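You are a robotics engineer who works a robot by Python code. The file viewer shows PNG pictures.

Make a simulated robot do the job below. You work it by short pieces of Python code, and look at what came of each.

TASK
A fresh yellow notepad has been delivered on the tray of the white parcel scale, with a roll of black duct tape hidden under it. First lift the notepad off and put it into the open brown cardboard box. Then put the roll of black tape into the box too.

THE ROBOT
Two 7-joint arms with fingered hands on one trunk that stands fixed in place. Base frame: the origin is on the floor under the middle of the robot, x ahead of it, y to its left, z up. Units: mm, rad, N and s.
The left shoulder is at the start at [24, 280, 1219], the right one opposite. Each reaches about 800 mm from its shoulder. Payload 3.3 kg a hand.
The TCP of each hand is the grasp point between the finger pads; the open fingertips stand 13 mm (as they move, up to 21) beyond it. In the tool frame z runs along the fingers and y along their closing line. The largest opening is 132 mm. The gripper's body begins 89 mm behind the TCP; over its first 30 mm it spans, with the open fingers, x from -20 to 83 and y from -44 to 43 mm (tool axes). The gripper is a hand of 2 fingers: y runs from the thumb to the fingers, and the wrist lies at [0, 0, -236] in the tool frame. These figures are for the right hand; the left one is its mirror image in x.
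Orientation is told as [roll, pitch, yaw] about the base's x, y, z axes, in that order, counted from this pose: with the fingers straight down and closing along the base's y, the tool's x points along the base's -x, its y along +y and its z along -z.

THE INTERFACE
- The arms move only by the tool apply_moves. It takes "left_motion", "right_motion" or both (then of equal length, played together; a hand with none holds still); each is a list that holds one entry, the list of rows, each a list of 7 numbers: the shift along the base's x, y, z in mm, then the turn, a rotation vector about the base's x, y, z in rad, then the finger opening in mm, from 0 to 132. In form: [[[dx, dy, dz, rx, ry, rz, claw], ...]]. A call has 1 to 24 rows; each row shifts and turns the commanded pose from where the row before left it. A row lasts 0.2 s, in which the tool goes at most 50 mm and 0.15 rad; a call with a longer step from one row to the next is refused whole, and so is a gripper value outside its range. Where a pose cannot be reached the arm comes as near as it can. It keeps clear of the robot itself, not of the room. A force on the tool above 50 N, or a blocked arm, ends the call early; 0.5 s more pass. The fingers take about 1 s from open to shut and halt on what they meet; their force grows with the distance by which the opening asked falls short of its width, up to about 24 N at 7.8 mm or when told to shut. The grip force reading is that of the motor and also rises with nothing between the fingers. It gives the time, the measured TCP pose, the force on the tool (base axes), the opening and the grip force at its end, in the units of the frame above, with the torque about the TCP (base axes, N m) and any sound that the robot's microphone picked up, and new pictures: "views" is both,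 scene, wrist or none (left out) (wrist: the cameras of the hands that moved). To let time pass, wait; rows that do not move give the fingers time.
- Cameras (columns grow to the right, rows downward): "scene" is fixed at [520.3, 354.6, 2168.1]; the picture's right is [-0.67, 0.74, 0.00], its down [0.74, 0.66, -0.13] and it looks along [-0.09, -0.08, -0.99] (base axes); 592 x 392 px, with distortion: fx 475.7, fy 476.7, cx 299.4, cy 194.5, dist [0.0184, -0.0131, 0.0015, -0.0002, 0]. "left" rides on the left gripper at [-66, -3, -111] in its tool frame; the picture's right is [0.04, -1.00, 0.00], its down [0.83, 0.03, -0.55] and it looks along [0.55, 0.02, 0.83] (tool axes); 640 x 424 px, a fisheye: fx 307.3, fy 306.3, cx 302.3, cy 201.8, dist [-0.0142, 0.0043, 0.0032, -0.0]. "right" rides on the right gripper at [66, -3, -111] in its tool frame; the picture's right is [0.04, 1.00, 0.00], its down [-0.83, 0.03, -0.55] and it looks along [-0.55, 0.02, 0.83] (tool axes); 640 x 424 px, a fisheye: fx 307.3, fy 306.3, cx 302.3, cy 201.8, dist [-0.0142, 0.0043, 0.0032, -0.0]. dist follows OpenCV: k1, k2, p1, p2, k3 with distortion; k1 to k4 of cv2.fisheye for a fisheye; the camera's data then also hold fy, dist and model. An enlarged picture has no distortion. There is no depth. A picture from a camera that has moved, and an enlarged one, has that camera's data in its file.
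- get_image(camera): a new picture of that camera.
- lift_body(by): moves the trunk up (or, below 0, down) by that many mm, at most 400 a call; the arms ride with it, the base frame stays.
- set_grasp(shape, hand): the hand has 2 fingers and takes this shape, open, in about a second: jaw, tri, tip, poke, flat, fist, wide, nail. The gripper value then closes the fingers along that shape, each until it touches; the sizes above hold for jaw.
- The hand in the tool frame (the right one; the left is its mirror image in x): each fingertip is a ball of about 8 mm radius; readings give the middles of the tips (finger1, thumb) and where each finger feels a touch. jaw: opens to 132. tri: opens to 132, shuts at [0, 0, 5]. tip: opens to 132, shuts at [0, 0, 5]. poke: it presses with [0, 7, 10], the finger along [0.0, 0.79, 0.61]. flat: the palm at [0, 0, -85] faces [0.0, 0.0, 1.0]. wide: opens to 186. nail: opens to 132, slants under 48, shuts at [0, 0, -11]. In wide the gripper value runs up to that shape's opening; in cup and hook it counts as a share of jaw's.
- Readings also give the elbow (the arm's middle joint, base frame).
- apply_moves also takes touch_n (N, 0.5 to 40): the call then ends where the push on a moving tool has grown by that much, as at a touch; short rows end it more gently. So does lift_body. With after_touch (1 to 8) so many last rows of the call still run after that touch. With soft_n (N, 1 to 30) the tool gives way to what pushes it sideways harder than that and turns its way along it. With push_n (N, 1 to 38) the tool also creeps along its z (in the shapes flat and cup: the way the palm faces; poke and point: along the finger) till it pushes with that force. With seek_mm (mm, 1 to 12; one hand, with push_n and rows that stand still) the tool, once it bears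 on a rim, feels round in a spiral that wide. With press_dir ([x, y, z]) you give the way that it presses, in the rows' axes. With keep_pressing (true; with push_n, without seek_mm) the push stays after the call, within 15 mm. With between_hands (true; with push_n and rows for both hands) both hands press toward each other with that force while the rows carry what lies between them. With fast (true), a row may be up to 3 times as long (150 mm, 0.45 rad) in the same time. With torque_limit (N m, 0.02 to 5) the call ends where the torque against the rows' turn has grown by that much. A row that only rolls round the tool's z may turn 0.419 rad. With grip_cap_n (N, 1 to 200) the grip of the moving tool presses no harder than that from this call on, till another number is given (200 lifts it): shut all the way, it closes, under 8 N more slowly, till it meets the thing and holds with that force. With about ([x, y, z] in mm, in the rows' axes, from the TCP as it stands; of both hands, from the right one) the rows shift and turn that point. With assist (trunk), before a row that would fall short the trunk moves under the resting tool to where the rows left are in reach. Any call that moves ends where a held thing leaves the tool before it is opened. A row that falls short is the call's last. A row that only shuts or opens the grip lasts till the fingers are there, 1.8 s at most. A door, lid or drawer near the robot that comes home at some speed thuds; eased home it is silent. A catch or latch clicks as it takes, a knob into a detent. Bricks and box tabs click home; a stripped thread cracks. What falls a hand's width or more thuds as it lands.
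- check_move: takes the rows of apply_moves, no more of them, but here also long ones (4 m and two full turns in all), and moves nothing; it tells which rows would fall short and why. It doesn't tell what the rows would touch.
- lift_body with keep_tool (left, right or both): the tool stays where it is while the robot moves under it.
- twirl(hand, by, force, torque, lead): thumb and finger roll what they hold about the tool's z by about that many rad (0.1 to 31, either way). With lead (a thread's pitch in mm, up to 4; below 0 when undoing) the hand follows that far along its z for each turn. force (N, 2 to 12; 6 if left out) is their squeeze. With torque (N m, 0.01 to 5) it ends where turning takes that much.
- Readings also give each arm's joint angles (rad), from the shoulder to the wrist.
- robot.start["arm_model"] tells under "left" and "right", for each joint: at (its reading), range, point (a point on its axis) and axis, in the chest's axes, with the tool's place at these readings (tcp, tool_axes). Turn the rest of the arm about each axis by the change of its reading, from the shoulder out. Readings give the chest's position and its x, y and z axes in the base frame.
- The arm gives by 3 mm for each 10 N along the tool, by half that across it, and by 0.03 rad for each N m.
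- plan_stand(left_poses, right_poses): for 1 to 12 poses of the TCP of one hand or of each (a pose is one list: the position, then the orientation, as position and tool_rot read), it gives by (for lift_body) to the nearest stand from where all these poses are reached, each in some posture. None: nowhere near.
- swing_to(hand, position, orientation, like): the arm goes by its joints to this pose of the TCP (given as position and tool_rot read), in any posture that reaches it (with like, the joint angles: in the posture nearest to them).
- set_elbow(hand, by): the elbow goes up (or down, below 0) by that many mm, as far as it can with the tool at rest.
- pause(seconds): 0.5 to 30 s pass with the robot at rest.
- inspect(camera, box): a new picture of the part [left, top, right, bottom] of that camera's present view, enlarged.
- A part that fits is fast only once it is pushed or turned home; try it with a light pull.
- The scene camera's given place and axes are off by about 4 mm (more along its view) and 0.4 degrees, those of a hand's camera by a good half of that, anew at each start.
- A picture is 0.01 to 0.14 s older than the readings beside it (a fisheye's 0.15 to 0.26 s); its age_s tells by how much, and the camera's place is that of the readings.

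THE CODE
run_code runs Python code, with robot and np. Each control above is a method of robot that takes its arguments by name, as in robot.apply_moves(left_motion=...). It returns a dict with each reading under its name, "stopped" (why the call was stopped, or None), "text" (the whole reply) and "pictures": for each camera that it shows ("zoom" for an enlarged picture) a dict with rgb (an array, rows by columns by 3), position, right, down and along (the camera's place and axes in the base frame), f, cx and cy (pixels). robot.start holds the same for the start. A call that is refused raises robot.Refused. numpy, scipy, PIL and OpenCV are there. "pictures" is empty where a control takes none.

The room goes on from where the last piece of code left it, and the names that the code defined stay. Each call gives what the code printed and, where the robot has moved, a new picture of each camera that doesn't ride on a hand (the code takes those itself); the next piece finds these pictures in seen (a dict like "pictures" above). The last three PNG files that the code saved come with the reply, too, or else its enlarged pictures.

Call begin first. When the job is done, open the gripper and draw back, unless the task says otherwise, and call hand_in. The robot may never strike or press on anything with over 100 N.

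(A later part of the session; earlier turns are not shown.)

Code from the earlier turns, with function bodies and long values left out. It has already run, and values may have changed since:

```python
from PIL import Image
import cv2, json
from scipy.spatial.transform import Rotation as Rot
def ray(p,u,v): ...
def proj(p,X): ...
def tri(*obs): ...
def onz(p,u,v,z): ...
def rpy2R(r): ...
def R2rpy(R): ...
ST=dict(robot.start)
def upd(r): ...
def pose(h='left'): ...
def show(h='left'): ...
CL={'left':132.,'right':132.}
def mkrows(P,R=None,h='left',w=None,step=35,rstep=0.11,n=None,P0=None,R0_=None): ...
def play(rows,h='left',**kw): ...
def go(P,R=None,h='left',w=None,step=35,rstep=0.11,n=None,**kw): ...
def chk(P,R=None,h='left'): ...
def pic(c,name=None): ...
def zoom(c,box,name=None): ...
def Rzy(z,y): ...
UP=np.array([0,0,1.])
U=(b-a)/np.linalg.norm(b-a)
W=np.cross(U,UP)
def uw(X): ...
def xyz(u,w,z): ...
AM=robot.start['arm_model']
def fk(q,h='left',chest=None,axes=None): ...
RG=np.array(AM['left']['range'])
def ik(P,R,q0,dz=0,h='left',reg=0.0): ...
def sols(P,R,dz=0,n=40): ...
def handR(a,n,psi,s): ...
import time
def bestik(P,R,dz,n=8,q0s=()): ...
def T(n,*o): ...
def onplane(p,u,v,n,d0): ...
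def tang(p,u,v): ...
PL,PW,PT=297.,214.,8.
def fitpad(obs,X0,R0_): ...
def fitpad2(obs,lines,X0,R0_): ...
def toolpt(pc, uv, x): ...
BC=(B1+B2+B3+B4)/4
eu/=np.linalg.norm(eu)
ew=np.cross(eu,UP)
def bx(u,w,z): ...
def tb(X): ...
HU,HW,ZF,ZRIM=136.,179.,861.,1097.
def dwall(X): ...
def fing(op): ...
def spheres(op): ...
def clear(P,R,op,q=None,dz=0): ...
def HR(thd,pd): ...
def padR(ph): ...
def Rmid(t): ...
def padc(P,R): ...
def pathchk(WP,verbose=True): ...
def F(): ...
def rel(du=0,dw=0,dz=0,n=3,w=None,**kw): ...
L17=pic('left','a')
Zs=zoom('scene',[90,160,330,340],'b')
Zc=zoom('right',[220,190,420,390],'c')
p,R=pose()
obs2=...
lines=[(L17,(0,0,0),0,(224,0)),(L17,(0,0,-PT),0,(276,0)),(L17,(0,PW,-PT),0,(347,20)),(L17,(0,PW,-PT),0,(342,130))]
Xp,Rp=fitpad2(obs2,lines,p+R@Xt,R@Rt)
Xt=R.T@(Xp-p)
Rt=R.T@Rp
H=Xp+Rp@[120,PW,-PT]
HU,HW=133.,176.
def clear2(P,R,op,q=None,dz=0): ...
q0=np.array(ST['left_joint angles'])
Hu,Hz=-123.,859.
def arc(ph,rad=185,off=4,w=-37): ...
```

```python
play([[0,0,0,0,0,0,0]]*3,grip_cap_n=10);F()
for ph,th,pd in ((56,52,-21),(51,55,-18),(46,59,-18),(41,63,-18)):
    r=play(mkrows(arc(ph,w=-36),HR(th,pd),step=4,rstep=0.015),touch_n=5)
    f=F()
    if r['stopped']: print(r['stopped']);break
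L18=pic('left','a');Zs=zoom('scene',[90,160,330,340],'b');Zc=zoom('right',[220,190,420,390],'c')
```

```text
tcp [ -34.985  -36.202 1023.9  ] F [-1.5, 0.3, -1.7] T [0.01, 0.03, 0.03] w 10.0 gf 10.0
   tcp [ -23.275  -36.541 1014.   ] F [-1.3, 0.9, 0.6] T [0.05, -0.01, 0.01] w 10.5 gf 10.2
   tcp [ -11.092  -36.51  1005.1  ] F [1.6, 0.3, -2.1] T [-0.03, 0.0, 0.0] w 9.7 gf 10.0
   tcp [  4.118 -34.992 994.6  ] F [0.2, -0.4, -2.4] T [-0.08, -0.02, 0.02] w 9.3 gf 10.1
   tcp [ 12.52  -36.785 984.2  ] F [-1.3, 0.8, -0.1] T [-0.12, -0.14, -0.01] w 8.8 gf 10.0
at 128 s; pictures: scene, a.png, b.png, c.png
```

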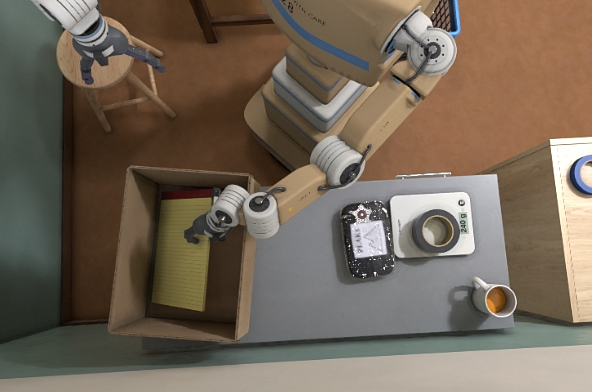

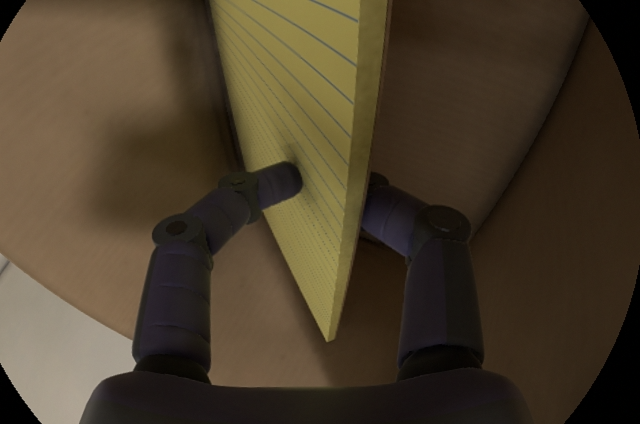

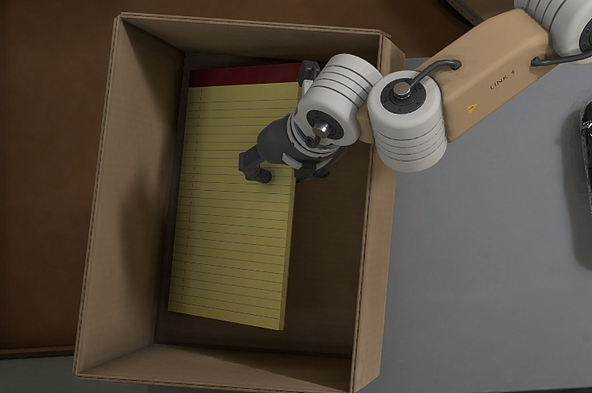

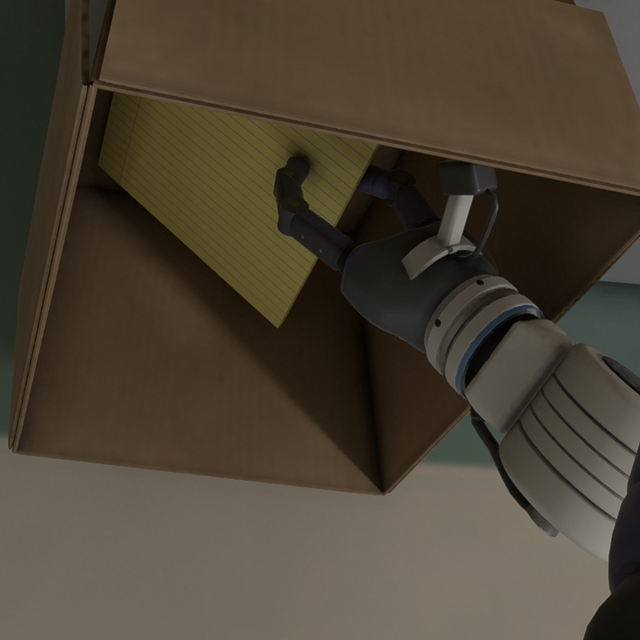

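```python
p,R=pose()
obs2=[(Zs,(PL,0,0),(278,329)),(Zs,(PL,PW,0),(168,310)),(Zs,(0,PW,0),(191,70)),(Zc,(PL,0,0),(276,329)),(Zc,(PL,PW,0),(98,163)),(L18,(PL,0,-PT),(335,341))]
lines=[(L18,(0,0,0),0,(361,0)),(L18,(0,0,-PT),0,(393,0))]
Xp,Rp=fitpad2(obs2,lines,Xp+20*eu-40*UP,padR(41))
for c in [(0,0,-PT),(PL,0,-PT),(PL,PW,-PT),(0,PW,-PT)]: print(tb(Xp+Rp@c))
Xt=R.T@(Xp-p);Rt=R.T@Rp
E0=Xt+Rt@[0,0,-PT];print('edge in tool',E0-Rt[:,0]*E0[0]/Rt[0,0],'pad angle',np.degrees(np.arcsin(-Rp[2,1])))
def yin(op,z):
    Fg=fing(op);return np.interp(z,Fg[:,2],Fg[:,1])-np.interp(z,[-45,-16,5],[12.5,10.5,8.5])
def sup(ph,th,op,ze,pd=-18,w=-36):
    R_=HR(th,pd);a=np.radians(ph);E=bx(Hu+214*np.cos(a),0,Hz+214*np.sin(a))
    P=E-R_@[0,-yin(op,ze),ze];P=P+ew*(w-tb(P)[1]);
    up=P+R_@[0,op/2+8.3,5];n=-eu*np.sin(a)+UP*np.cos(a)
    return P,R_,(up-E)@n-8-8.3
q0=np.array(ST['left_joint angles'])
PLAN=[(39,63,28,-27),(33,66,38,-25),(27,70,46,-21),(22,73,52,-15),(18,75,56,-8),(14,76,58,-2)]
for ph,th,op,ze in PLAN:
    P,R_,g=sup(ph,th,op,ze)
    e,q=bestik(P,R_,0,n=1,q0s=[q0]);print(ph,tb(P).round(),'upper gap',round(g),round(e,1),q.round(2),clear2(P,R_,op,q,0))
```

```text
res [ 0.026  0.38  -0.022  0.512  0.216  0.106 -0.011  0.005 -0.003 -0.205
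 -0.223 -0.521 -0.69  -0.169 -0.763  0.18  -0.122  0.327  0.072 -0.077]
[  42.574 -158.411  994.521]
[ 44.943 138.559 998.023]
[-118.781  141.49   860.249]
[-121.15  -155.48   856.747]
edge in tool [  0.    -22.227 -25.772] pad angle 40.07631285254034
39 [  8. -36. 983.] upper gap 16 0.0 [ 1.32  0.03 -0.54  0.58 -1.   -0.94  0.53] {'palm': 27, 'wrist': 24, 'j6': 35, 'cam': 17, 'cable': 41}
33 [ 20. -36. 966.] upper gap 16 0.0 [ 1.28  0.02 -0.48  0.6  -0.97 -1.03  0.45] {'finger': 36, 'palm': 20, 'wrist': 14, 'j6': 23, 'cam': 17, 'cable': 41}
27 [ 32. -36. 948.] upper gap 12 0.0 [ 1.26  0.01 -0.47  0.56 -0.94 -1.07  0.4 ] {'finger': 24, 'palm': 15, 'wrist': 8, 'j6': 12, 'cam': 17, 'cable': 41, 'j5': 33}
22 [ 42. -36. 935.] upper gap 10 0.0 [ 1.26 -0.   -0.47  0.53 -0.91 -1.11  0.35] {'finger': 15, 'palm': 10, 'wrist': 4, 'j6': 4, 'cam': 17, 'cable': 41, 'j5': 24}
18 [ 49. -36. 926.] upper gap 10 0.0 [ 1.25 -0.01 -0.47  0.52 -0.9  -1.13  0.33] {'finger': 9, 'palm': 7, 'wrist': 1, 'j6': -2, 'cam': 17, 'cable': 40, 'j5': 18, 'fore': 42}
14 [ 55. -36. 916.] upper gap 10 0.0 [ 1.23  0.   -0.49  0.52 -0.9  -1.12  0.33] {'finger': 3, 'palm': 3, 'wrist': -4, 'j6': -10, 'cam': 17, 'cable': 36, 'j5': 13, 'fore': 39}
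at 128 s; pictures: none, as the robot has not moved
```

```python
PLAN=[(39,63,26,-26),(33,68,38,-25),(27,74,48,-22),(22,78,56,-17),(18,80,60,-10),(15,81,60,-4)]
for ph,th,op,ze in PLAN:
    P,R_,g=sup(ph,th,op,ze,pd=-17)
    e,q=bestik(P,R_,0,n=1,q0s=[q0]);print(ph,tb(P).round(),'upper gap',round(g),round(e,1),q.round(2),clear2(P,R_,op,q,0))
def gow(P,R_,op,n,**kw):
    rows=mkrows(P,R_,n=n);w0=max(CL['left'],ST['left_width']) if CL['left']==0 else CL['left']
    for i,r in enumerate(rows): r[6]=float(w0+(op-w0)*(i+1)/n)
    r=play(rows,**kw)
    if r['stopped']: print(r['stopped'])
    return r
for ph,th,op,ze in PLAN[:1]:
    P,R_,g=sup(ph,th,op,ze,pd=-17)
    r=gow(P,R_,op,4);F()
L19=pic('left','a');Zs=zoom('scene',[90,160,330,340],'b')
```

```text
39 [  9. -36. 983.] upper gap 14 0.0 [ 1.31  0.02 -0.46  0.58 -0.98 -0.99  0.46] {'palm': 25, 'wrist': 23, 'j6': 36, 'cam': 18, 'cable': 43}
33 [ 20. -36. 965.] upper gap 14 0.0 [ 1.31 -0.01 -0.43  0.5  -0.91 -1.06  0.35] {'finger': 37, 'palm': 23, 'wrist': 20, 'j6': 28, 'cam': 18, 'cable': 43, 'j5': 43}
27 [ 32. -36. 945.] upper gap 8 0.0 [ 1.32 -0.06 -0.4   0.4  -0.77 -1.14  0.17] {'finger': 26, 'palm': 22, 'wrist': 20, 'j6': 22, 'cam': 18, 'cable': 43, 'j5': 27}
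22 [ 40. -36. 930.] upper gap 5 0.0 [ 1.29 -0.09 -0.35  0.38 -0.61 -1.22 -0.  ] {'finger': 19, 'palm': 21, 'wrist': 21, 'j6': 17, 'cam': 18, 'cable': 43, 'j5': 10, 'fore': 31}
18 [ 47. -36. 921.] upper gap 4 0.0 [ 1.28 -0.1  -0.36  0.36 -0.56 -1.24 -0.05] {'finger': 13, 'palm': 18, 'wrist': 19, 'j6': 12, 'cam': 18, 'cable': 43, 'j5': 4, 'fore': 26}
15 [ 52. -36. 916.] upper gap 4 0.0 [ 1.28 -0.1  -0.37  0.36 -0.57 -1.23 -0.04] {'finger': 9, 'palm': 15, 'wrist': 16, 'j6': 8, 'cam': 18, 'cable': 43, 'j5': 0, 'fore': 25}
   tcp [  9.869 -34.543 981.   ] F [-1.0, 0.2, -2.1] T [-0.06, -0.04, 0.01] w 29.2 gf 0.1
at 130 s; pictures: scene, a.png, b.png
```

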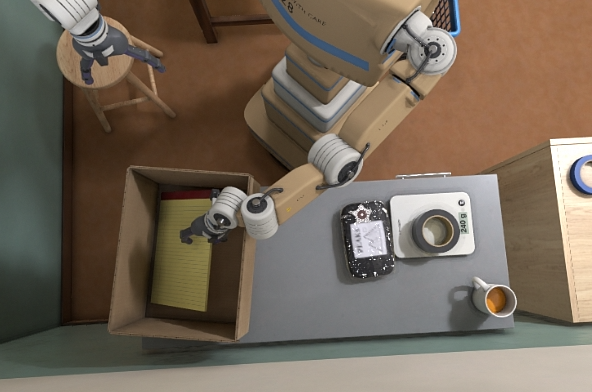

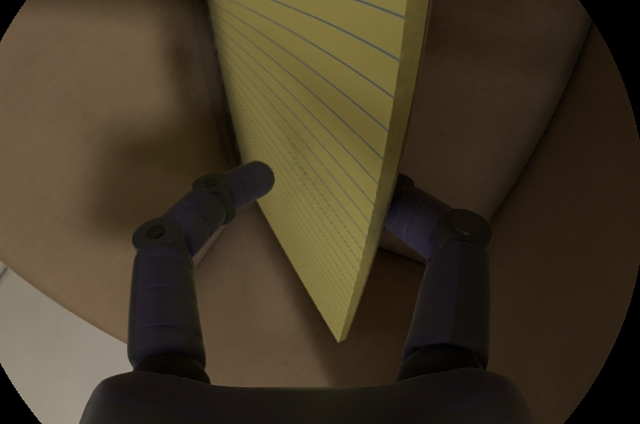

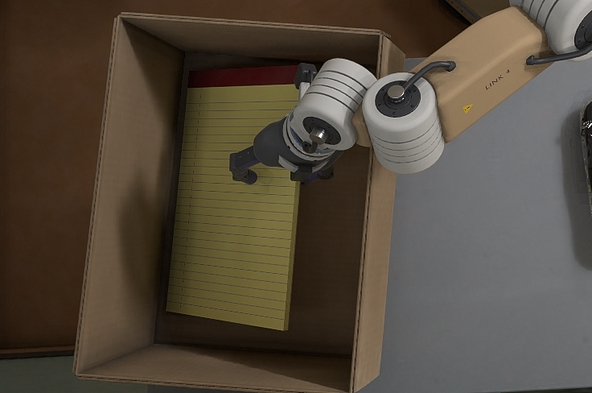

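```python
def edge_tool(pc,uv):
    # lower corner line of the near edge, crossing the tool's x=0 plane
    p,R=pose();X=onplane(pc,*uv,R[:,0],p@R[:,0]);return R.T@(X-p),tb(X)
for ph,th,op,ze in PLAN[1:3]:
    P,R_,g=sup(ph,th,op,ze,pd=-17)
    r=gow(P,R_,op,8,touch_n=5);F()
    if r['stopped']:break
show()
L19=pic('left','a');Zs=zoom('scene',[90,160,330,340],'b');Zc=zoom('right',[260,190,480,410],'c')
```

```text
tcp [ 17.625 -36.972 965.1  ] F [-0.5, 0.4, -2.0] T [-0.03, -0.05, -0.03] w 38.0 gf 0.1
   tcp [ 30.982 -34.874 943.2  ] F [-0.5, 1.1, -1.2] T [-0.04, -0.03, -0.03] w 47.9 gf 0.2
None | pos [644.6, 156.5, 943.2] rot [0.286, 0.288, -2.398] F [-0.5, 1.1, -1.2] T [-0.04, -0.03, -0.03] w 47.9 gf 0.2 
  q [1.393, -0.066, -0.532, 0.286, -0.874, -1.011, 0.304] elbow [312.1, 246.6, 1202.4] chest [8.9, 1.1, 1234.3]
at 135 s; pictures: scene, a.png, b.png, c.png
```

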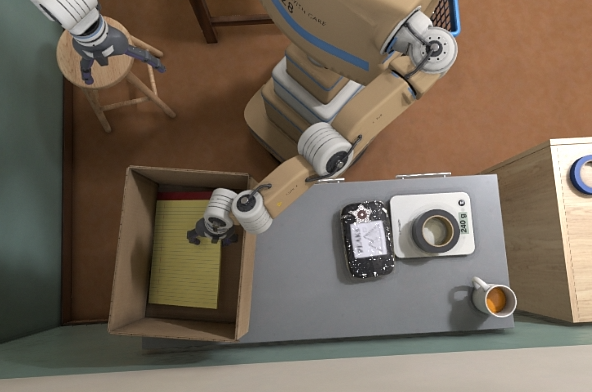

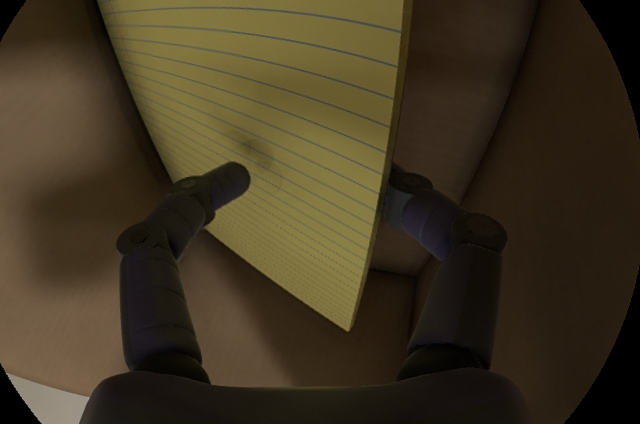

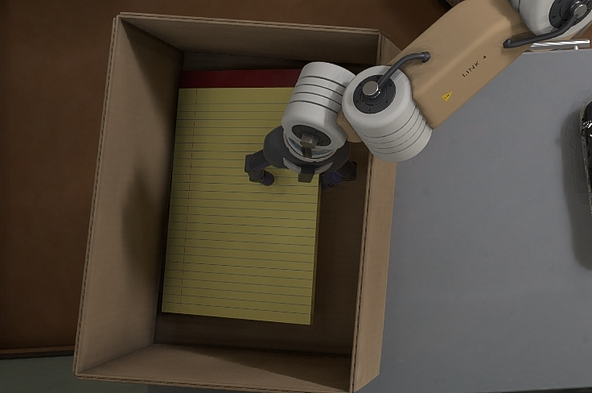

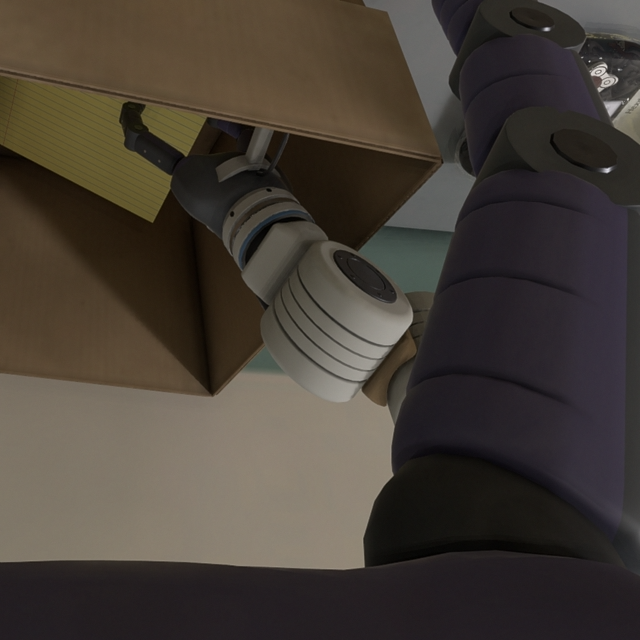

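```python
p,R=pose()
obs2=[(Zs,(PL,0,0),(310,324)),(Zs,(PL,PW,0),(162,311)),(Zs,(0,PW,0),(182,71)),(Zc,(PL,0,0),(153,222)),(L19,(PL,0,-PT),(351,332))]
lines=[(L19,(0,0,0),0,(405,0)),(L19,(0,0,-PT),0,(413,0))]
Xp,Rp=fitpad2(obs2,lines,Xp+20*eu-40*UP,padR(26))
for c in [(0,0,-PT),(PL,0,-PT),(PL,PW,-PT),(0,PW,-PT)]: print(tb(Xp+Rp@c))
Xt=R.T@(Xp-p);Rt=R.T@Rp
E0=Xt+Rt@[0,0,-PT];print('edge in tool',E0-Rt[:,0]*E0[0]/Rt[0,0],'pad angle',np.degrees(np.arcsin(-Rp[2,1])))
def jaxes(q):
    m=AM['left'];Tm=np.eye(3);out=[]
    for i in range(7):
        a=np.array(m['axis'][i]);a=a/np.linalg.norm(a);out.append(Tm@a);Tm=Tm@Rot.from_rotvec(a*(q[i]-m['at'][i])).as_matrix()
    return np.array(out)@np.array(ST['chest axes'])
def cyl(c,a,r,h):
    e1=np.cross(a,[.3,.5,.8]);e1/=np.linalg.norm(e1);e2=np.cross(a,e1)
    return [c+a*s+r*(e1*np.cos(t)+e2*np.sin(t)) for s in np.linspace(-h,h,5) for t in np.linspace(0,2*np.pi,16,endpoint=False)]
def cylclear(q,dz=0):
    pts=fk(q,chest=np.array(ST['chest position'])+[0,0,dz])[2];ax=jaxes(q)
    return [round(min(dwall(X) for X in cyl(pts[i],ax[i],36,46))) for i in (4,5)]
q=np.array(ST['left_joint angles']);pts=fk(q)[2];ax=jaxes(q)
print(tb(pts[4]),tb(pts[5]),ax[4]@eu,ax[4]@ew,ax[4][2],cylclear(q))
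im=Zs['rgb'].copy()
for i in (4,5):
    for X in cyl(pts[i],ax[i],36,46):
        a=proj(Zs,X);cv2.circle(im,(int(a[0]),int(a[1])),1,(255,0,0),-1)
Image.fromarray(im).save('a.png')
Hu=-127.
for ph,th,op,ze in [(22,78,56,-17),(18,80,60,-12),(14,81,62,-7),(10,82,62,-3),(6,83,62,0)]:
  for pd,dz in ((-17,0),(-17,-40),(-20,-40)):
    P,R_,g=sup(ph,th,op,ze,pd=pd)
    e,q=bestik(P,R_,dz,n=1,q0s=[np.array(ST['left_joint angles'])]);print(ph,pd,dz,tb(P).round(),'gap',round(g),round(e,1),q.round(2),clear2(P,R_,op,q,dz),cylclear(q,dz))
```

```text
res [ 0.349 -0.058  0.071  0.48   0.297  0.085 -0.244 -0.605  0.162 -1.877
  1.341  0.212  0.433 -0.684 -0.413  0.613 -0.21 ]
[  63.298 -161.777  941.954]
[ 70.288 134.951 952.583]
[-125.635  142.637  866.843]
[-132.624 -154.09   856.215]
edge in tool [  0.    -33.029 -13.156] pad angle 23.618961690759672
[ 161.109 -101.186 1188.5  ] [  94.873 -107.372 1164.468] -0.2779940987559837 -0.40435024563691246 0.8713568490966842 [36, 26]
22 -17 0 [ 36. -36. 930.] gap 5 0.0 [ 1.37 -0.12 -0.4   0.21 -0.59 -1.12 -0.01] {'finger': 23, 'palm': 25, 'wrist': 25, 'j6': 19, 'cam': 18, 'cable': 43, 'j5': 16, 'fore': 36} [14, 32]
22 -17 -40 [ 36. -36. 930.] gap 5 0.0 [ 1.46 -0.12 -0.39  0.18 -0.71 -1.16  0.08] {'finger': 23, 'palm': 25, 'wrist': 25, 'j6': 19, 'cam': 18, 'cable': 43, 'j5': 15, 'fore': 33} [13, 28]
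22 -20 -40 [ 36. -36. 930.] gap 5 0.0 [ 1.43 -0.1  -0.5   0.28 -0.85 -1.14  0.27] {'finger': 23, 'palm': 25, 'wrist': 24, 'j6': 17, 'cam': 14, 'cable': 38, 'j5': 17, 'fore': 32} [14, 21]
18 -17 0 [ 42. -36. 920.] gap 3 0.0 [ 1.35 -0.14 -0.38  0.2  -0.5  -1.15 -0.1 ] {'finger': 18, 'palm': 23, 'wrist': 23, 'j6': 14, 'cam': 18, 'cable': 43, 'j5': 5, 'fore': 27} [4, 31]
18 -17 -40 [ 42. -36. 920.] gap 3 0.0 [ 1.45 -0.13 -0.38  0.17 -0.65 -1.18  0.02] {'finger': 18, 'palm': 23, 'wrist': 23, 'j6': 14, 'cam': 18, 'cable': 43, 'j5': 6, 'fore': 26} [4, 27]
18 -20 -40 [ 42. -36. 920.] gap 3 0.0 [ 1.43 -0.11 -0.52  0.24 -0.8  -1.14  0.23] {'finger': 18, 'palm': 23, 'wrist': 23, 'j6': 13, 'cam': 14, 'cable': 38, 'j5': 9, 'fore': 26} [6, 17]
14 -17 0 [ 47. -36. 909.] gap 1 0.0 [ 1.33 -0.14 -0.39  0.2  -0.47 -1.15 -0.13] {'finger': 13, 'palm': 20, 'wrist': 20, 'j6': 8, 'cam': 18, 'cable': 43, 'j5': -3, 'fore': 21} [0, 26]
14 -17 -40 [ 47. -36. 909.] gap 1 0.0 [ 1.4  -0.12 -0.38  0.24 -0.65 -1.22  0.02] {'finger': 13, 'palm': 20, 'wrist': 20, 'j6': 8, 'cam': 18, 'cable': 43, 'j5': -5, 'fore': 18} [0, 21]
14 -20 -40 [ 47. -36. 909.] gap 2 0.0 [ 1.41 -0.11 -0.52  0.26 -0.8  -1.15  0.22] {'finger': 13, 'palm': 20, 'wrist': 20, 'j6': 6, 'cam': 14, 'cable': 38, 'j5': 0, 'fore': 19} [0, 13]
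10 -17 0 [ 51. -36. 898.] gap -1 0.0 [ 1.31 -0.15 -0.38  0.2  -0.4  -1.15 -0.19] {'finger': 10, 'palm': 18, 'wrist': 19, 'j6': 2, 'cam': 18, 'cable': 43, 'j5': -14, 'fore': 14} [0, 19]
10 -17 -40 [ 51. -36. 898.] gap -1 0.0 [ 1.38 -0.12 -0.39  0.24 -0.62 -1.22 -0.01] {'finger': 10, 'palm': 18, 'wrist': 19, 'j6': 2, 'cam': 18, 'cable': 43, 'j5': -15, 'fore': 11} [0, 18]
10 -20 -40 [ 51. -36. 898.] gap -1 0.0 [ 1.39 -0.11 -0.54  0.26 -0.78 -1.15  0.2 ] {'finger': 10, 'palm': 18, 'wrist': 19, 'j6': 1, 'cam': 14, 'cable': 38, 'j5': -10, 'fore': 13} [0, 8]
6 -17 0 [ 54. -36. 885.] gap -5 0.0 [ 1.28 -0.17 -0.33  0.2  -0.23 -1.16 -0.36] {'finger': 7, 'palm': 17, 'wrist': 19, 'j6': -1, 'cam': 18, 'cable': 43, 'j5': -29, 'fore': 2} [0, 7]
6 -17 -40 [ 54. -36. 885.] gap -5 0.0 [ 1.35 -0.13 -0.38  0.24 -0.55 -1.22 -0.07] {'finger': 7, 'palm': 17, 'wrist': 19, 'j6': -1, 'cam': 18, 'cable': 43, 'j5': -27, 'fore': 3} [0, 17]
6 -20 -40 [ 54. -36. 885.] gap -5 0.0 [ 1.36 -0.11 -0.53  0.25 -0.72 -1.15  0.15] {'finger': 7, 'palm': 17, 'wrist': 20, 'j6': -2, 'cam': 14, 'cable': 38, 'j5': -23, 'fore': 5} [0, 10]
at 135 s; pictures: a.png
```

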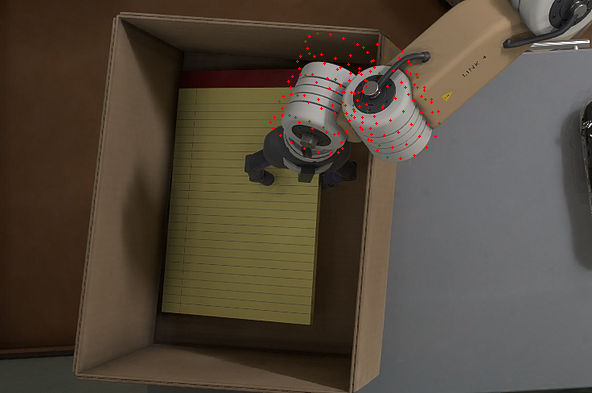

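```python
for ph,th,op,ze in [(21,76,52,-13),(18,78,57,-13)]:
    P,R_,g=sup(ph,th,op,ze,pd=-18)
    print(tb(P),g)
    r=gow(P,R_,op,6,touch_n=4);F()
    print(cylclear(np.array(ST['left_joint angles'])),clear2(*pose(),op))
    if r['stopped']:break
L20=pic('left','a');Zs=zoom('scene',[90,160,330,340],'b')
```

```text
[ 40.459 -36.    931.009] 6.692161882049085
   tcp [ 40.794 -36.196 931.9  ] F [-0.4, 0.8, -1.0] T [0.0, -0.02, 0.03] w 51.7 gf 0.1
[29, 13] {'finger': 18, 'palm': 17, 'wrist': 14, 'j6': 11, 'cam': 17, 'cable': 42}
[ 42.59  -36.    919.703] 3.307445444921708
   tcp [ 45.5   -37.332 920.7  ] F [0.4, 0.0, -0.4] T [0.01, 0.01, -0.01] w 55.8 gf 0.0
[17, 12] {'finger': 14, 'palm': 16, 'wrist': 13, 'j6': 6, 'cam': 15, 'cable': 39}
at 140 s; pictures: scene, a.png, b.png
```

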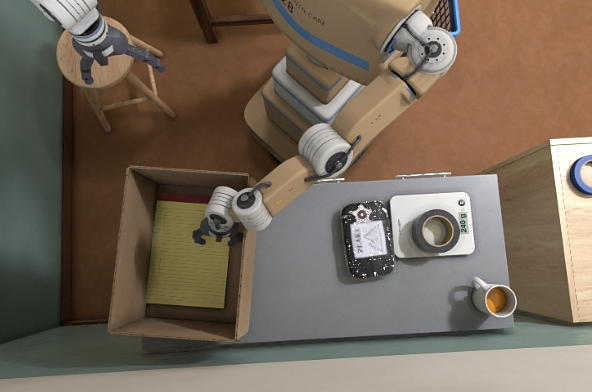

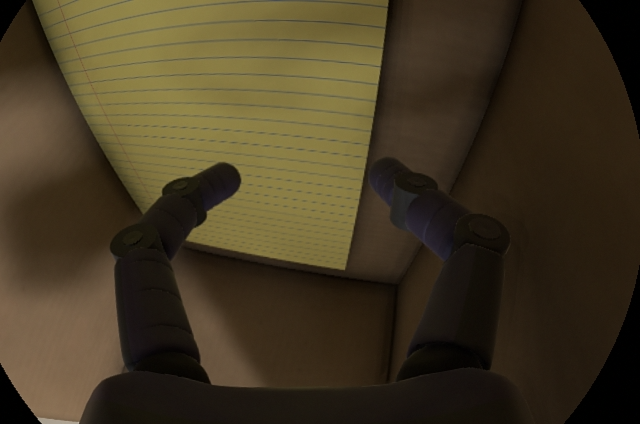

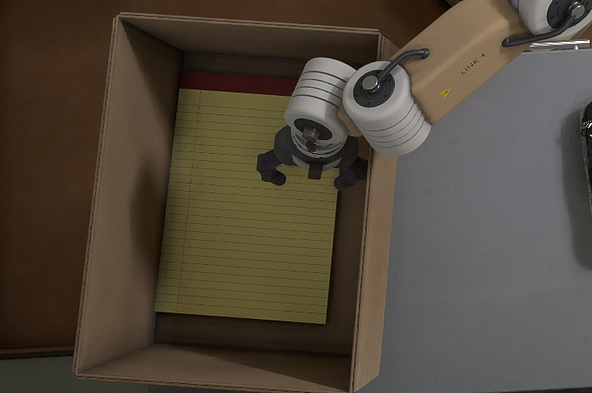

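```python
print(r['text']);print([k for k in ST if 'sound' in k or 'heard' in k])
rel(-8,3,15,n=3,touch_n=5)
r=upd(robot.lift_body(by=230));show();print(tb(pose()[0]),ST['trunk travel left (down, up)'])
upd(robot.pause(seconds=0.5))
L21=pic('left','a');Zt=zoom('scene',[370,170,510,280],'b')
```

```text
time_s: 139.5
left_position: [634.0, 166.7, 920.9]
left_tool_rot: [0.219, 0.313, -2.403]
left_contact_force: [0.4, -0.9, 0.7]
left_torque: [0.01, 0.01, -0.02]
left_width: 55.8
left_gripper_force: 0.1
left_shape: jaw
left_fingertips: [[0.6, 36.6, 5.6], [-0.2, -36.5, 5.8]]
left_joint angles: [1.335, -0.063, -0.572, 0.335, -0.853, -1.059, 0.314]
left_elbow: [309.3, 246.4, 1186.5]
right_position: [481.5, -158.3, 1244.3]
right_tool_rot: [0.007, -0.106, 0.899]
right_contact_force: [0.7, 0.7, -0.8]
right_torque: [-0.01, -0.01, 0.03]
right_width: 132.0
right_gripper_force: 0.0
right_shape: jaw
right_fingertips: [[-0.6, 73.8, 4.4], [0.1, -74.4, 5.0]]
right_joint angles: [2.203, 0.028, -2.555, 0.494, 1.319, 2.007, 2.267]
right_elbow: [277.2, -272.6, 1384.3]
left joints allow a turn about the tool's z of: [3.316, -4.189]
trunk travel left (down, up): [-515.0, 245.0]
chest position: [8.7, 0.0, 1236.0]
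chest axes: [[0.9998, 0.0, -0.021], [0.0, 1.0, 0.0001], [0.021, -0.0001, 0.9998]]
[]
None | pos [642.7, 160.8, 1165.5] rot [0.22, 0.313, -2.403] F [-0.1, 0.1, 0.2] T [-0.01, -0.02, -0.01] w 55.8 gf 0.1 
  q [1.276, -0.099, -0.368, 0.408, -0.606, -1.241, 0.012] elbow [306.4, 238.1, 1403.5] chest [6.1, 0.1, 1462.5]
[  35.537  -33.712 1165.5  ] [-745.0, 15.0]
at 145 s; pictures: scene, a.png, b.png
```

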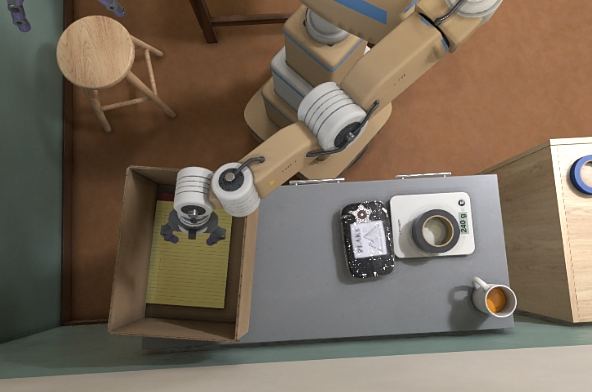

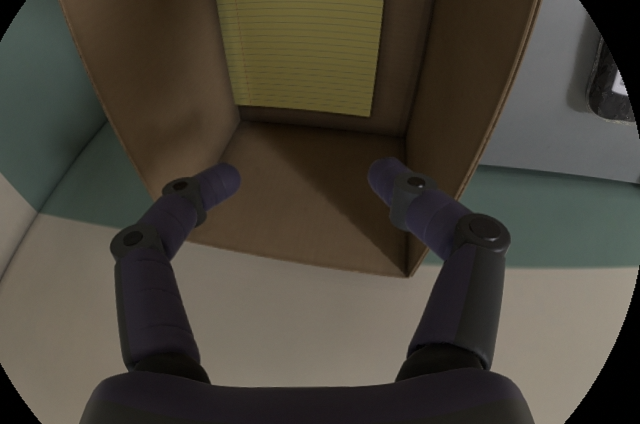

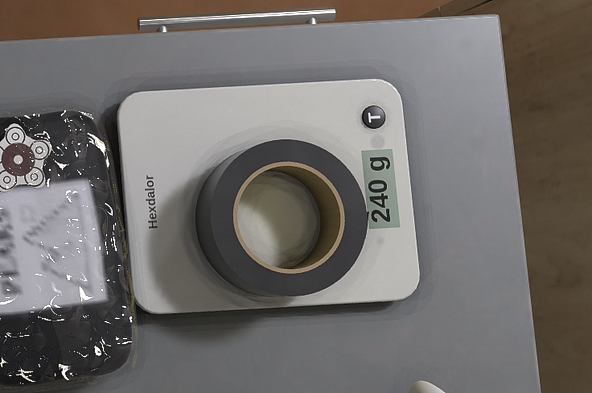

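```python
pts=[onz(Zt,*uv,925.) for uv in [(289,140),(366,215),(289,290),(212,215)]]
print([uw(x) for x in pts],uw(np.mean(pts,0)))
pts=[onz(Zt,*uv,925.) for uv in [(289,162),(345,217),(289,274),(233,217)]]
print([uw(x) for x in pts],uw(np.mean(pts,0)))
def TR(tilt,az,s):
    t=np.radians(tilt);a=np.radians(az);o=-eu*np.cos(a)+ew*np.sin(a)
    z=o*np.sin(t)-UP*np.cos(t);x=s*(o*np.cos(t)+UP*np.sin(t));return np.column_stack([x,np.cross(z,x),z])
res=[];qs=np.array(ST['left_joint angles']);t0=time.time()
for tilt in (14,20,26):
  for az in (35,50):
    for (u,w) in ((30,-60),(10,-60),(10,-35),(-15,-60),(30,-35),(-15,-35),(-15,-80),(10,-80)):
      for dz in (-240,):
        R_=TR(tilt,az,1);P=bx(u,w,905)
        e,q=bestik(P,R_,dz,n=0,q0s=[qs])
        if e<0.5:
            c=clear2(P,R_,132,q,dz);cc=cylclear(q,dz)
            m=min([v for k,v in c.items() if k not in('j5','j6')]+cc);res.append((m,tilt,az,u,w,dz,q.round(2),c,cc))
res.sort(key=lambda t:-t[0])
for t in res[:10]:print(t)
print(time.time()-t0)
```

```text
[array([252.738, 518.761, 925.   ]), array([304.152, 576.246, 925.   ]), array([243.446, 627.656, 925.   ]), array([191.98, 570.77, 925.  ])] [248.079 573.359 925.   ]
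[array([251.362, 534.883, 925.   ]), array([288.726, 576.951, 925.   ]), array([244.427, 616.155, 925.   ]), array([207.159, 572.969, 925.   ])] [247.919 575.239 925.   ]
(1, 20, 35, 10, -60, -240, array([ 1.29, -0.2 , -0.11,  0.21, -0.19, -1.15, -1.44]), {'finger': 44, 'wrist': 31, 'j6': 10, 'cam': 15, 'cable': 37, 'j5': -20, 'fore': 3}, [1, 14])
(0, 20, 35, 10, -80, -240, array([ 1.26, -0.15, -0.29,  0.34, -0.63, -1.15, -0.96]), {'finger': 24, 'palm': 28, 'wrist': 21, 'j6': 4, 'cam': 14, 'cable': 31, 'j5': -15, 'fore': 9}, [0, 8])
(0, 20, 50, 30, -60, -240, array([ 1.27, -0.11, -0.39,  0.34, -0.68, -1.16, -0.63]), {'finger': 33, 'palm': 34, 'wrist': 23, 'j6': 5, 'cam': 14, 'cable': 32, 'j5': -9, 'fore': 15}, [0, 13])
(0, 20, 50, 30, -35, -240, array([ 1.3 , -0.2 , -0.13,  0.2 , -0.  , -1.16, -1.36]), {'finger': 33, 'palm': 34, 'wrist': 23, 'j6': 5, 'cam': 14, 'cable': 32, 'j5': -20, 'fore': 3}, [0, 6])
(0, 26, 35, 10, -60, -240, array([ 1.22, -0.06, -0.45,  0.44, -0.78, -1.  , -0.76]), {'finger': 41, 'palm': 41, 'wrist': 15, 'j6': -11, 'cam': 9, 'cable': 27, 'j5': -11, 'fore': 19}, [0, 0])
(0, 26, 35, 10, -35, -240, array([ 1.28, -0.12, -0.25,  0.24, -0.45, -1.  , -1.2 ]), {'palm': 41, 'wrist': 15, 'j6': -11, 'cam': 9, 'cable': 27, 'j5': -17, 'fore': 16}, [0, 2])
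(0, 26, 35, -15, -80, -240, array([ 1.22, -0.15, -0.4 ,  0.39, -0.62, -1.04, -0.89]), {'finger': 21, 'palm': 22, 'wrist': 10, 'j6': -12, 'cam': 9, 'cable': 25, 'j5': -23, 'fore': 0}, [0, 0])
(0, 26, 35, 10, -80, -240, array([ 1.14, -0.05, -0.43,  0.63, -0.87, -1.1 , -0.65]), {'finger': 21, 'palm': 22, 'wrist': 10, 'j6': -12, 'cam': 9, 'cable': 25, 'j5': -14, 'fore': 16}, [0, 0])
(0, 26, 50, 30, -60, -240, array([ 1.12, -0.03, -0.46,  0.7 , -0.81, -1.2 , -0.44]), {'finger': 30, 'palm': 26, 'wrist': 11, 'j6': -12, 'cam': 8, 'cable': 25, 'j5': -14, 'fore': 18}, [0, 0])
(0, 26, 50, 10, -60, -240, array([ 1.21, -0.1 , -0.52,  0.48, -0.69, -1.09, -0.51]), {'palm': 36, 'wrist': 13, 'j6': -12, 'cam': 8, 'cable': 26, 'j5': -18, 'fore': 6}, [0, 0])
2.284287214279175
at 145 s; pictures: none, as the robot has not moved
```

```python
from scipy.optimize import minimize
def dwallv(X):
    Y=X-BC;u=np.abs(Y@eu);w=np.abs(Y@ew);z=X[:,2]
    # signed distance to the walls (slabs 7 thick, up to the rim)
    du=np.stack([np.abs(u-(HU+3.5))-3.5,w-(HW+7),z-ZRIM],1);dw=np.stack([u-(HU+7),np.abs(w-(HW+3.5))-3.5,z-ZRIM],1)
    sd=lambda d: np.linalg.norm(np.maximum(d,0),axis=1)+np.minimum(d.max(1),0)
    return np.minimum(sd(du),sd(dw))
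def armclear(q,dz,op):
    P,R_,pts=fk(q,chest=np.array(ST['chest position'])+[0,0,dz]);ax=jaxes(q)
    S=[(P+R_@c,r) for c,r,n in spheres(op) if n!='j6']
    for i,(h,rr) in ((4,(18,40)),(5,(14,40))):
        for s in (-h,0,h): S.append((pts[i]+ax[i]*s,rr))
    for t in (.3,.5,.75): S.append((pts[4]*(1-t)+pts[3]*t,45))
    S.append((pts[3],60))
    return P,R_,dwallv(np.array([s[0] for s in S]))-np.array([s[1] for s in S])
def opt(z0,op,x0,umax=45):
    def cons(x):
        P,R_,d=armclear(x[:7],x[7]*100,op);b=tb(P)
        return np.r_[d-x[8]*10,umax-b[0],b[1]+110,60-b[1],b[0]+60,(-R_[2,2]-np.cos(np.radians(35)))*100]
    def eq(x):
        P,R_,_=fk(x[:7],chest=np.array(ST['chest position'])+[0,0,x[7]*100]);return np.array([P[2]-z0,R_[2,1]*100])
    bd=[(a+.08,b-.08) for a,b in RG]+[(-4.5,0),(-5,5)];bd[3]=(0.22,2.4)
    s=minimize(lambda x:-x[8],x0,constraints=[{'type':'ineq','fun':cons},{'type':'eq','fun':eq}],bounds=bd,method='SLSQP',options={'maxiter':50})
    return s
t0=time.time()
for z0 in (905,918):
  for x0 in ([1.29,-0.1,-0.4,0.35,-0.65,-1.15,-0.7,-2.4,0],[1.5,-0.05,-1.4,0.5,-0.9,-0.3,0.3,-2.4,0],[1.6,-0.05,-2.3,0.3,-0.3,1.0,1.5,-2.4,0]):
    s=opt(z0,125,np.array(x0));P,R_,d=armclear(s.x[:7],s.x[7]*100,125)
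    print(z0,s.success,s.x.round(2),tb(P).round(),'tilt',np.degrees(np.arccos(-R_[2,2])).round(),'az',np.degrees(np.arctan2(R_[:,2]@ew,-R_[:,2]@eu)).round(),d.min().round(1))
print(time.time()-t0)
```

```text
905 True [ 1.34 -0.11 -0.58  0.22 -0.82 -1.01 -0.34 -2.33  0.8 ] [ 45. -55. 905.] tilt 20.0 az 56.0 8.0
905 True [ 1.72 -0.3  -2.49  0.43 -1.05  0.7   1.15 -2.85 -1.42] [  45. -109.  905.] tilt 14.0 az 62.0 -14.2
905 True [ 1.8  -0.18 -2.34  0.23 -1.14  0.98 -0.22 -3.72 -1.53] [ 45. -94. 905.] tilt 20.0 az 0.0 -15.3
918 True [ 1.38 -0.11 -0.6   0.22 -0.81 -1.02 -0.26 -2.42  1.54] [ 43. -41. 918.] tilt 22.0 az 61.0 15.4
918 False [ 1.55 -0.16 -0.79  0.24 -1.34 -0.91  0.31 -2.98 -1.52] [  45. -102.  918.] tilt 19.0 az 61.0 -15.3
918 True [ 1.28 -0.23 -0.72  0.58 -1.2  -1.5   0.83 -2.74 -2.87] [  45. -110.  918.] tilt 35.0 az 90.0 -28.7
2.710336923599243
at 145 s; pictures: none, as the robot has not moved
```

```python
play([[0,0,0,0,0,0,132]]*2,grip_cap_n=200)
def ychk(WP):
    rows=[];a,b=pose();n=24//len(WP)
    for P,R_ in WP:
        rows+=mkrows(P,R_,n=n,P0=a,R0_=b);a,b=P,R_
    t=robot.check_move(left_motion=[rows])['text'].split('\n')[0];print(t);return t.startswith('every')
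def VR(deg):
    a=np.radians(deg);x=W*np.cos(a)-U*np.sin(a);return np.column_stack([x,np.cross(-UP,x),-UP])
for deg in (0,-30,30,-60,60):
    print(deg,end=' ');ychk([(xyz(-100,560,1180),VR(deg/2)),(xyz(248,574,1165),VR(deg))])
```

```text
0 left hand would fall short: row 8, 9, 10, 11, 12, 13, 14, 15, 16, 17, 18, 19, 20, 21, 22, 23, 24 (row 8: joint 6 at its end (1 is at the shoulder); short by 8.0 mm and 0.017 rad; another posture of the arm reaches the last pose; with assist the robot looks for a place from which the rows are in reach)
-30 left hand would fall short: row 8, 9, 10, 11, 12, 13, 14, 15, 16, 17, 18, 19, 20, 21, 22, 23, 24 (row 8: joint 6 at its end (1 is at the shoulder); short by 8.0 mm and 0.017 rad; another posture of the arm reaches the last pose; with assist the robot looks for a place from which the rows are in reach)
30 left hand would fall short: row 8, 9, 10, 11, 12, 13, 14, 15, 16, 17, 18, 19, 20, 21, 22, 23, 24 (row 8: joint 6 at its end (1 is at the shoulder); short by 8.0 mm and 0.017 rad; another posture of the arm reaches the last pose; with assist the robot looks for a place from which the rows are in reach)
-60 left hand would fall short: row 8, 9, 10, 11, 12, 13, 14, 15, 16, 17, 18, 19, 20, 21, 22, 23, 24 (row 8: joint 6 at its end (1 is at the shoulder); short by 9.0 mm and 0.035 rad; another posture of the arm reaches the last pose; with assist the robot looks for a place from which the rows are in reach)
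60 left hand would fall short: row 8, 9, 10, 11, 12, 13, 14, 15, 16, 17, 18, 19, 20, 21, 22, 23, 24 (row 8: joint 6 at its end (1 is at the shoulder); short by 8.0 mm and 0.017 rad; another posture of the arm reaches the last pose; with assist the robot looks for a place from which the rows are in reach)
at 147 s; pictures: scene
```

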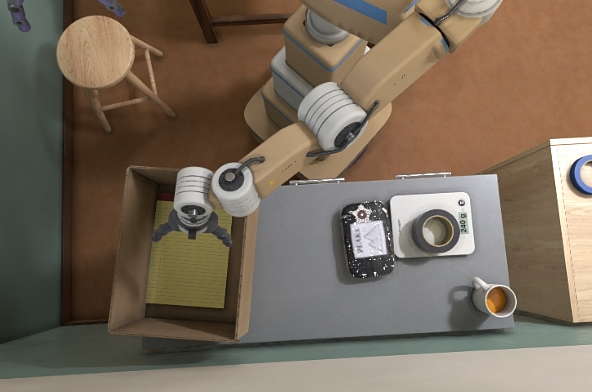

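```python
def VT(deg,tilt):
    R_=VR(deg);x=R_[:,0];t=np.radians(tilt);z=x*np.sin(t)-UP*np.cos(t);x2=x*np.cos(t)+UP*np.sin(t);return np.column_stack([x2,np.cross(z,x2),z])
for tl in (0,8,16):
    WP=[(xyz(-100,630,1165),VT(20,25)),(xyz(150,620,1090),VT(10,25)),(xyz(248,574,1000),VT(0,tl+8)),(xyz(248,574,910),VT(0,tl))]
    print(tl,end=' ');ychk(WP)
```

```text
0 every row is in reach
8 every row is in reach
16 every row is in reach
at 147 s; pictures: scene
```

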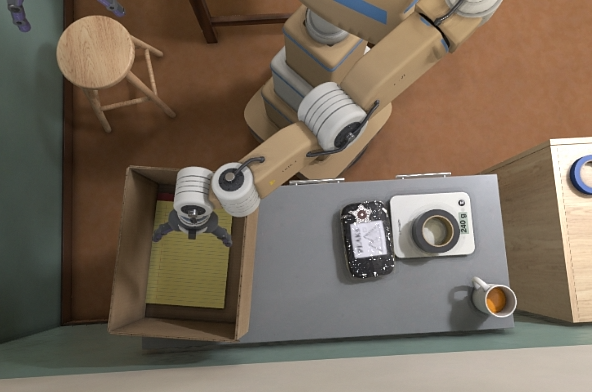

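```python
WP=[(xyz(-100,630,1165),VT(20,25)),(xyz(150,620,1090),VT(10,25)),(xyz(248,574,1000),VT(0,12))]
if ychk(WP):
    for P,R_ in WP:
        r=go(P,R_,step=22,rstep=0.06)
        if r['stopped'] or np.linalg.norm(pose()[0]-P)>6: break
upd(robot.pause(seconds=0.6))
L22=pic('left','a');Zl=zoom('left',[180,0,440,260],'b')
```

```text
every row is in reach
None | pos [515.1, 375.3, 1165.5] rot [0.0, 0.432, -2.698] F [0.1, 0.2, 0.3] T [0.0, -0.01, 0.01] w 132.2 gf 0.1 
  q [0.703, -0.059, 0.532, 1.576, -1.197, -1.96, -0.522] elbow [225.8, 275.6, 1259.7] chest [6.6, 0.1, 1465.0]
None | pos [335.0, 542.9, 1092.3] rot [-0.001, 0.439, -2.538] F [-0.4, 0.4, -0.1] T [-0.02, 0.02, -0.01] w 132.2 gf 0.0 
  q [0.485, -0.093, 1.293, 1.983, -1.061, -1.799, -1.297] elbow [163.5, 280.9, 1209.6] chest [5.0, 1.7, 1464.0]
None | pos [229.2, 579.0, 999.2] rot [-0.002, 0.21, -2.359] F [-0.3, -0.3, -0.4] T [0.0, -0.01, 0.01] w 132.2 gf 0.1 
  q [0.26, 0.04, 1.389, 1.742, -0.993, -1.719, -1.218] elbow [100.9, 319.0, 1187.0] chest [4.6, 2.0, 1463.1]
at 156 s; pictures: scene, a.png, b.png
```

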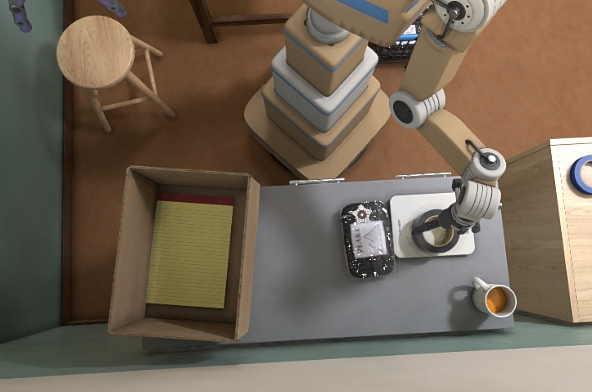

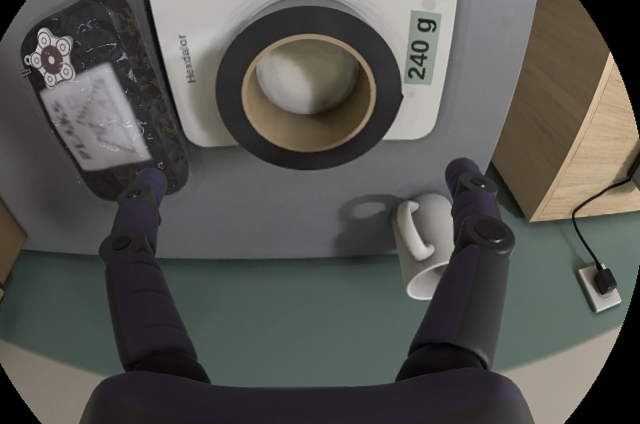

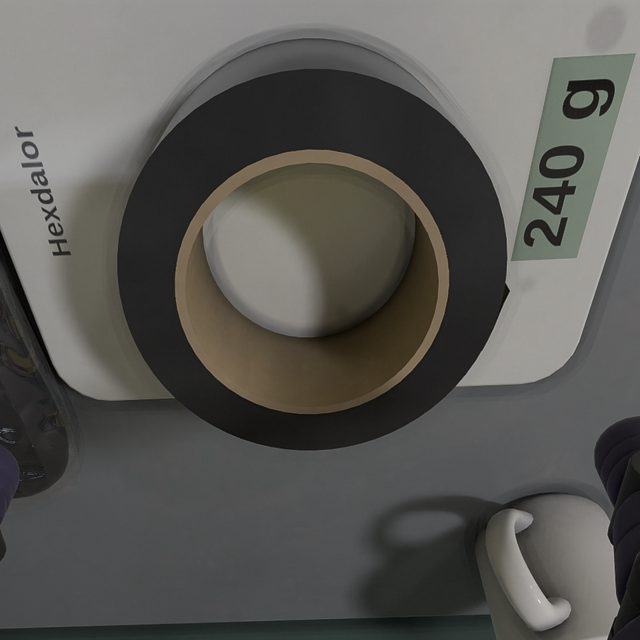

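```python
def circ(P):
    P=np.array(P)[:,:2];A=np.c_[2*P,np.ones(len(P))];s=np.linalg.lstsq(A,(P**2).sum(1),rcond=None)[0];r=np.sqrt(s[2]+s[0]**2+s[1]**2);return s[:2],r,np.linalg.norm(P-s[:2],axis=1)-r
for z in (922,925,928):
    print(z,circ([uw(onz(Zl,*uv,z)) for uv in [(312,69),(118,260),(310,450),(507,260),(173,399),(455,388),(160,143)]]))
c,rad,_=circ([uw(onz(Zl,*uv,926)) for uv in [(312,69),(118,260),(310,450),(507,260),(173,399),(455,388),(160,143)]])
Rt_=VT(0,10)
ball=xyz(c[0],c[1],911);Pt=ball-5*Rt_[:,2]
go(Pt+[0,0,40],Rt_,step=15)
upd(robot.pause(seconds=0.5));print(uw(pose()[0]),uw(Pt))
L23=pic('left','a')
```

```text
922 (array([253.134, 569.634]), np.float64(58.85074185682537), array([ 0.052, -0.37 , -0.472, -0.092,  0.541,  0.266,  0.068]))
925 (array([253.093, 568.153]), np.float64(57.831387205729364), array([ 0.052, -0.364, -0.464, -0.091,  0.532,  0.261,  0.067]))
928 (array([253.052, 566.671]), np.float64(56.81203255462809), array([ 0.051, -0.357, -0.456, -0.089,  0.523,  0.256,  0.066]))
None | pos [225.0, 578.3, 954.7] rot [-0.001, 0.169, -2.356] F [0.2, 0.0, 0.9] T [-0.01, 0.01, 0.0] w 132.2 gf 0.0 
  q [0.096, 0.115, 1.222, 1.569, -0.925, -1.541, -1.086] elbow [55.3, 338.5, 1180.4] chest [4.7, 1.8, 1463.1]
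[251.293 567.409 954.8  ] [253.079 566.791 915.924]
at 158 s; pictures: scene, a.png
```

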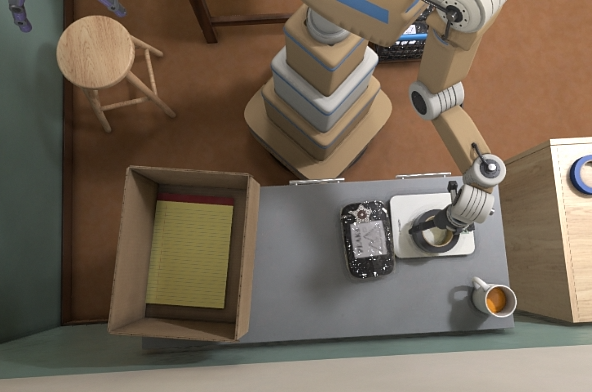

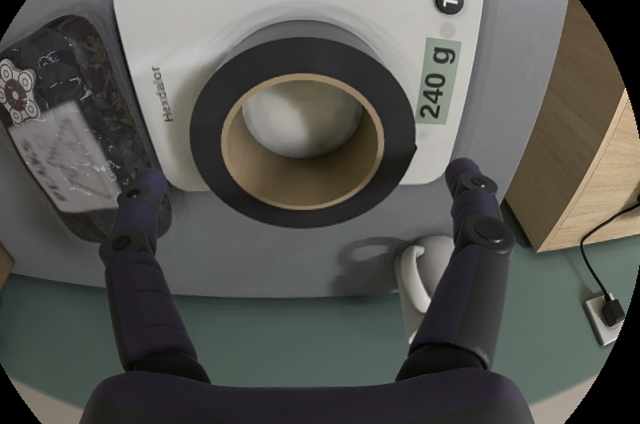

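```python
for z in (922,926,930):
    print(z,circ([uw(onz(L23,*uv,z)) for uv in [(302,37),(190,135),(303,228),(415,135)]])[:2])
r=go(Pt+[0,0,-1],Rt_,n=8,touch_n=4)
upd(robot.pause(seconds=0.5));print(uw(pose()[0]))
L24=pic('left','a')
if not r['stopped']:
    play([[0,0,0,0,0,0,122],[0,0,0,0,0,0,116],[0,0,0,0,0,0,110],[0,0,0,0,0,0,100],[0,0,0,0,0,0,95]])
    upd(robot.pause(seconds=0.7));show();print(ST['left_fingertips'])
    L25=pic('left','b')
```

```text
922 (array([251.291, 569.314]), np.float64(58.37616975264938))
926 (array([251.358, 566.629]), np.float64(56.575825272994784))
930 (array([251.425, 563.944]), np.float64(54.77548079334627))
None | pos [223.0, 578.3, 915.6] rot [0.001, 0.175, -2.357] F [0.2, 0.3, 0.2] T [0.0, 0.03, -0.02] w 132.2 gf 0.0 
  q [-0.035, 0.185, 1.031, 1.431, -0.782, -1.33, -1.031] elbow [25.2, 357.8, 1181.9] chest [4.5, 2.0, 1463.1]
[252.562 565.85  915.8  ]
None | pos [223.3, 579.1, 913.5] rot [0.002, 0.175, -2.357] F [0.6, 0.3, 0.4] T [-0.02, -0.03, 0.02] w 116.1 gf 23.8 
  q [-0.033, 0.185, 1.033, 1.429, -0.782, -1.33, -1.031] elbow [21.5, 357.0, 1181.5] chest [4.6, 2.1, 1463.1]
[[0.4, 62.2, 8.7], [0.5, -63.3, 5.8]]
at 163 s; pictures: scene, a.png, b.png
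```

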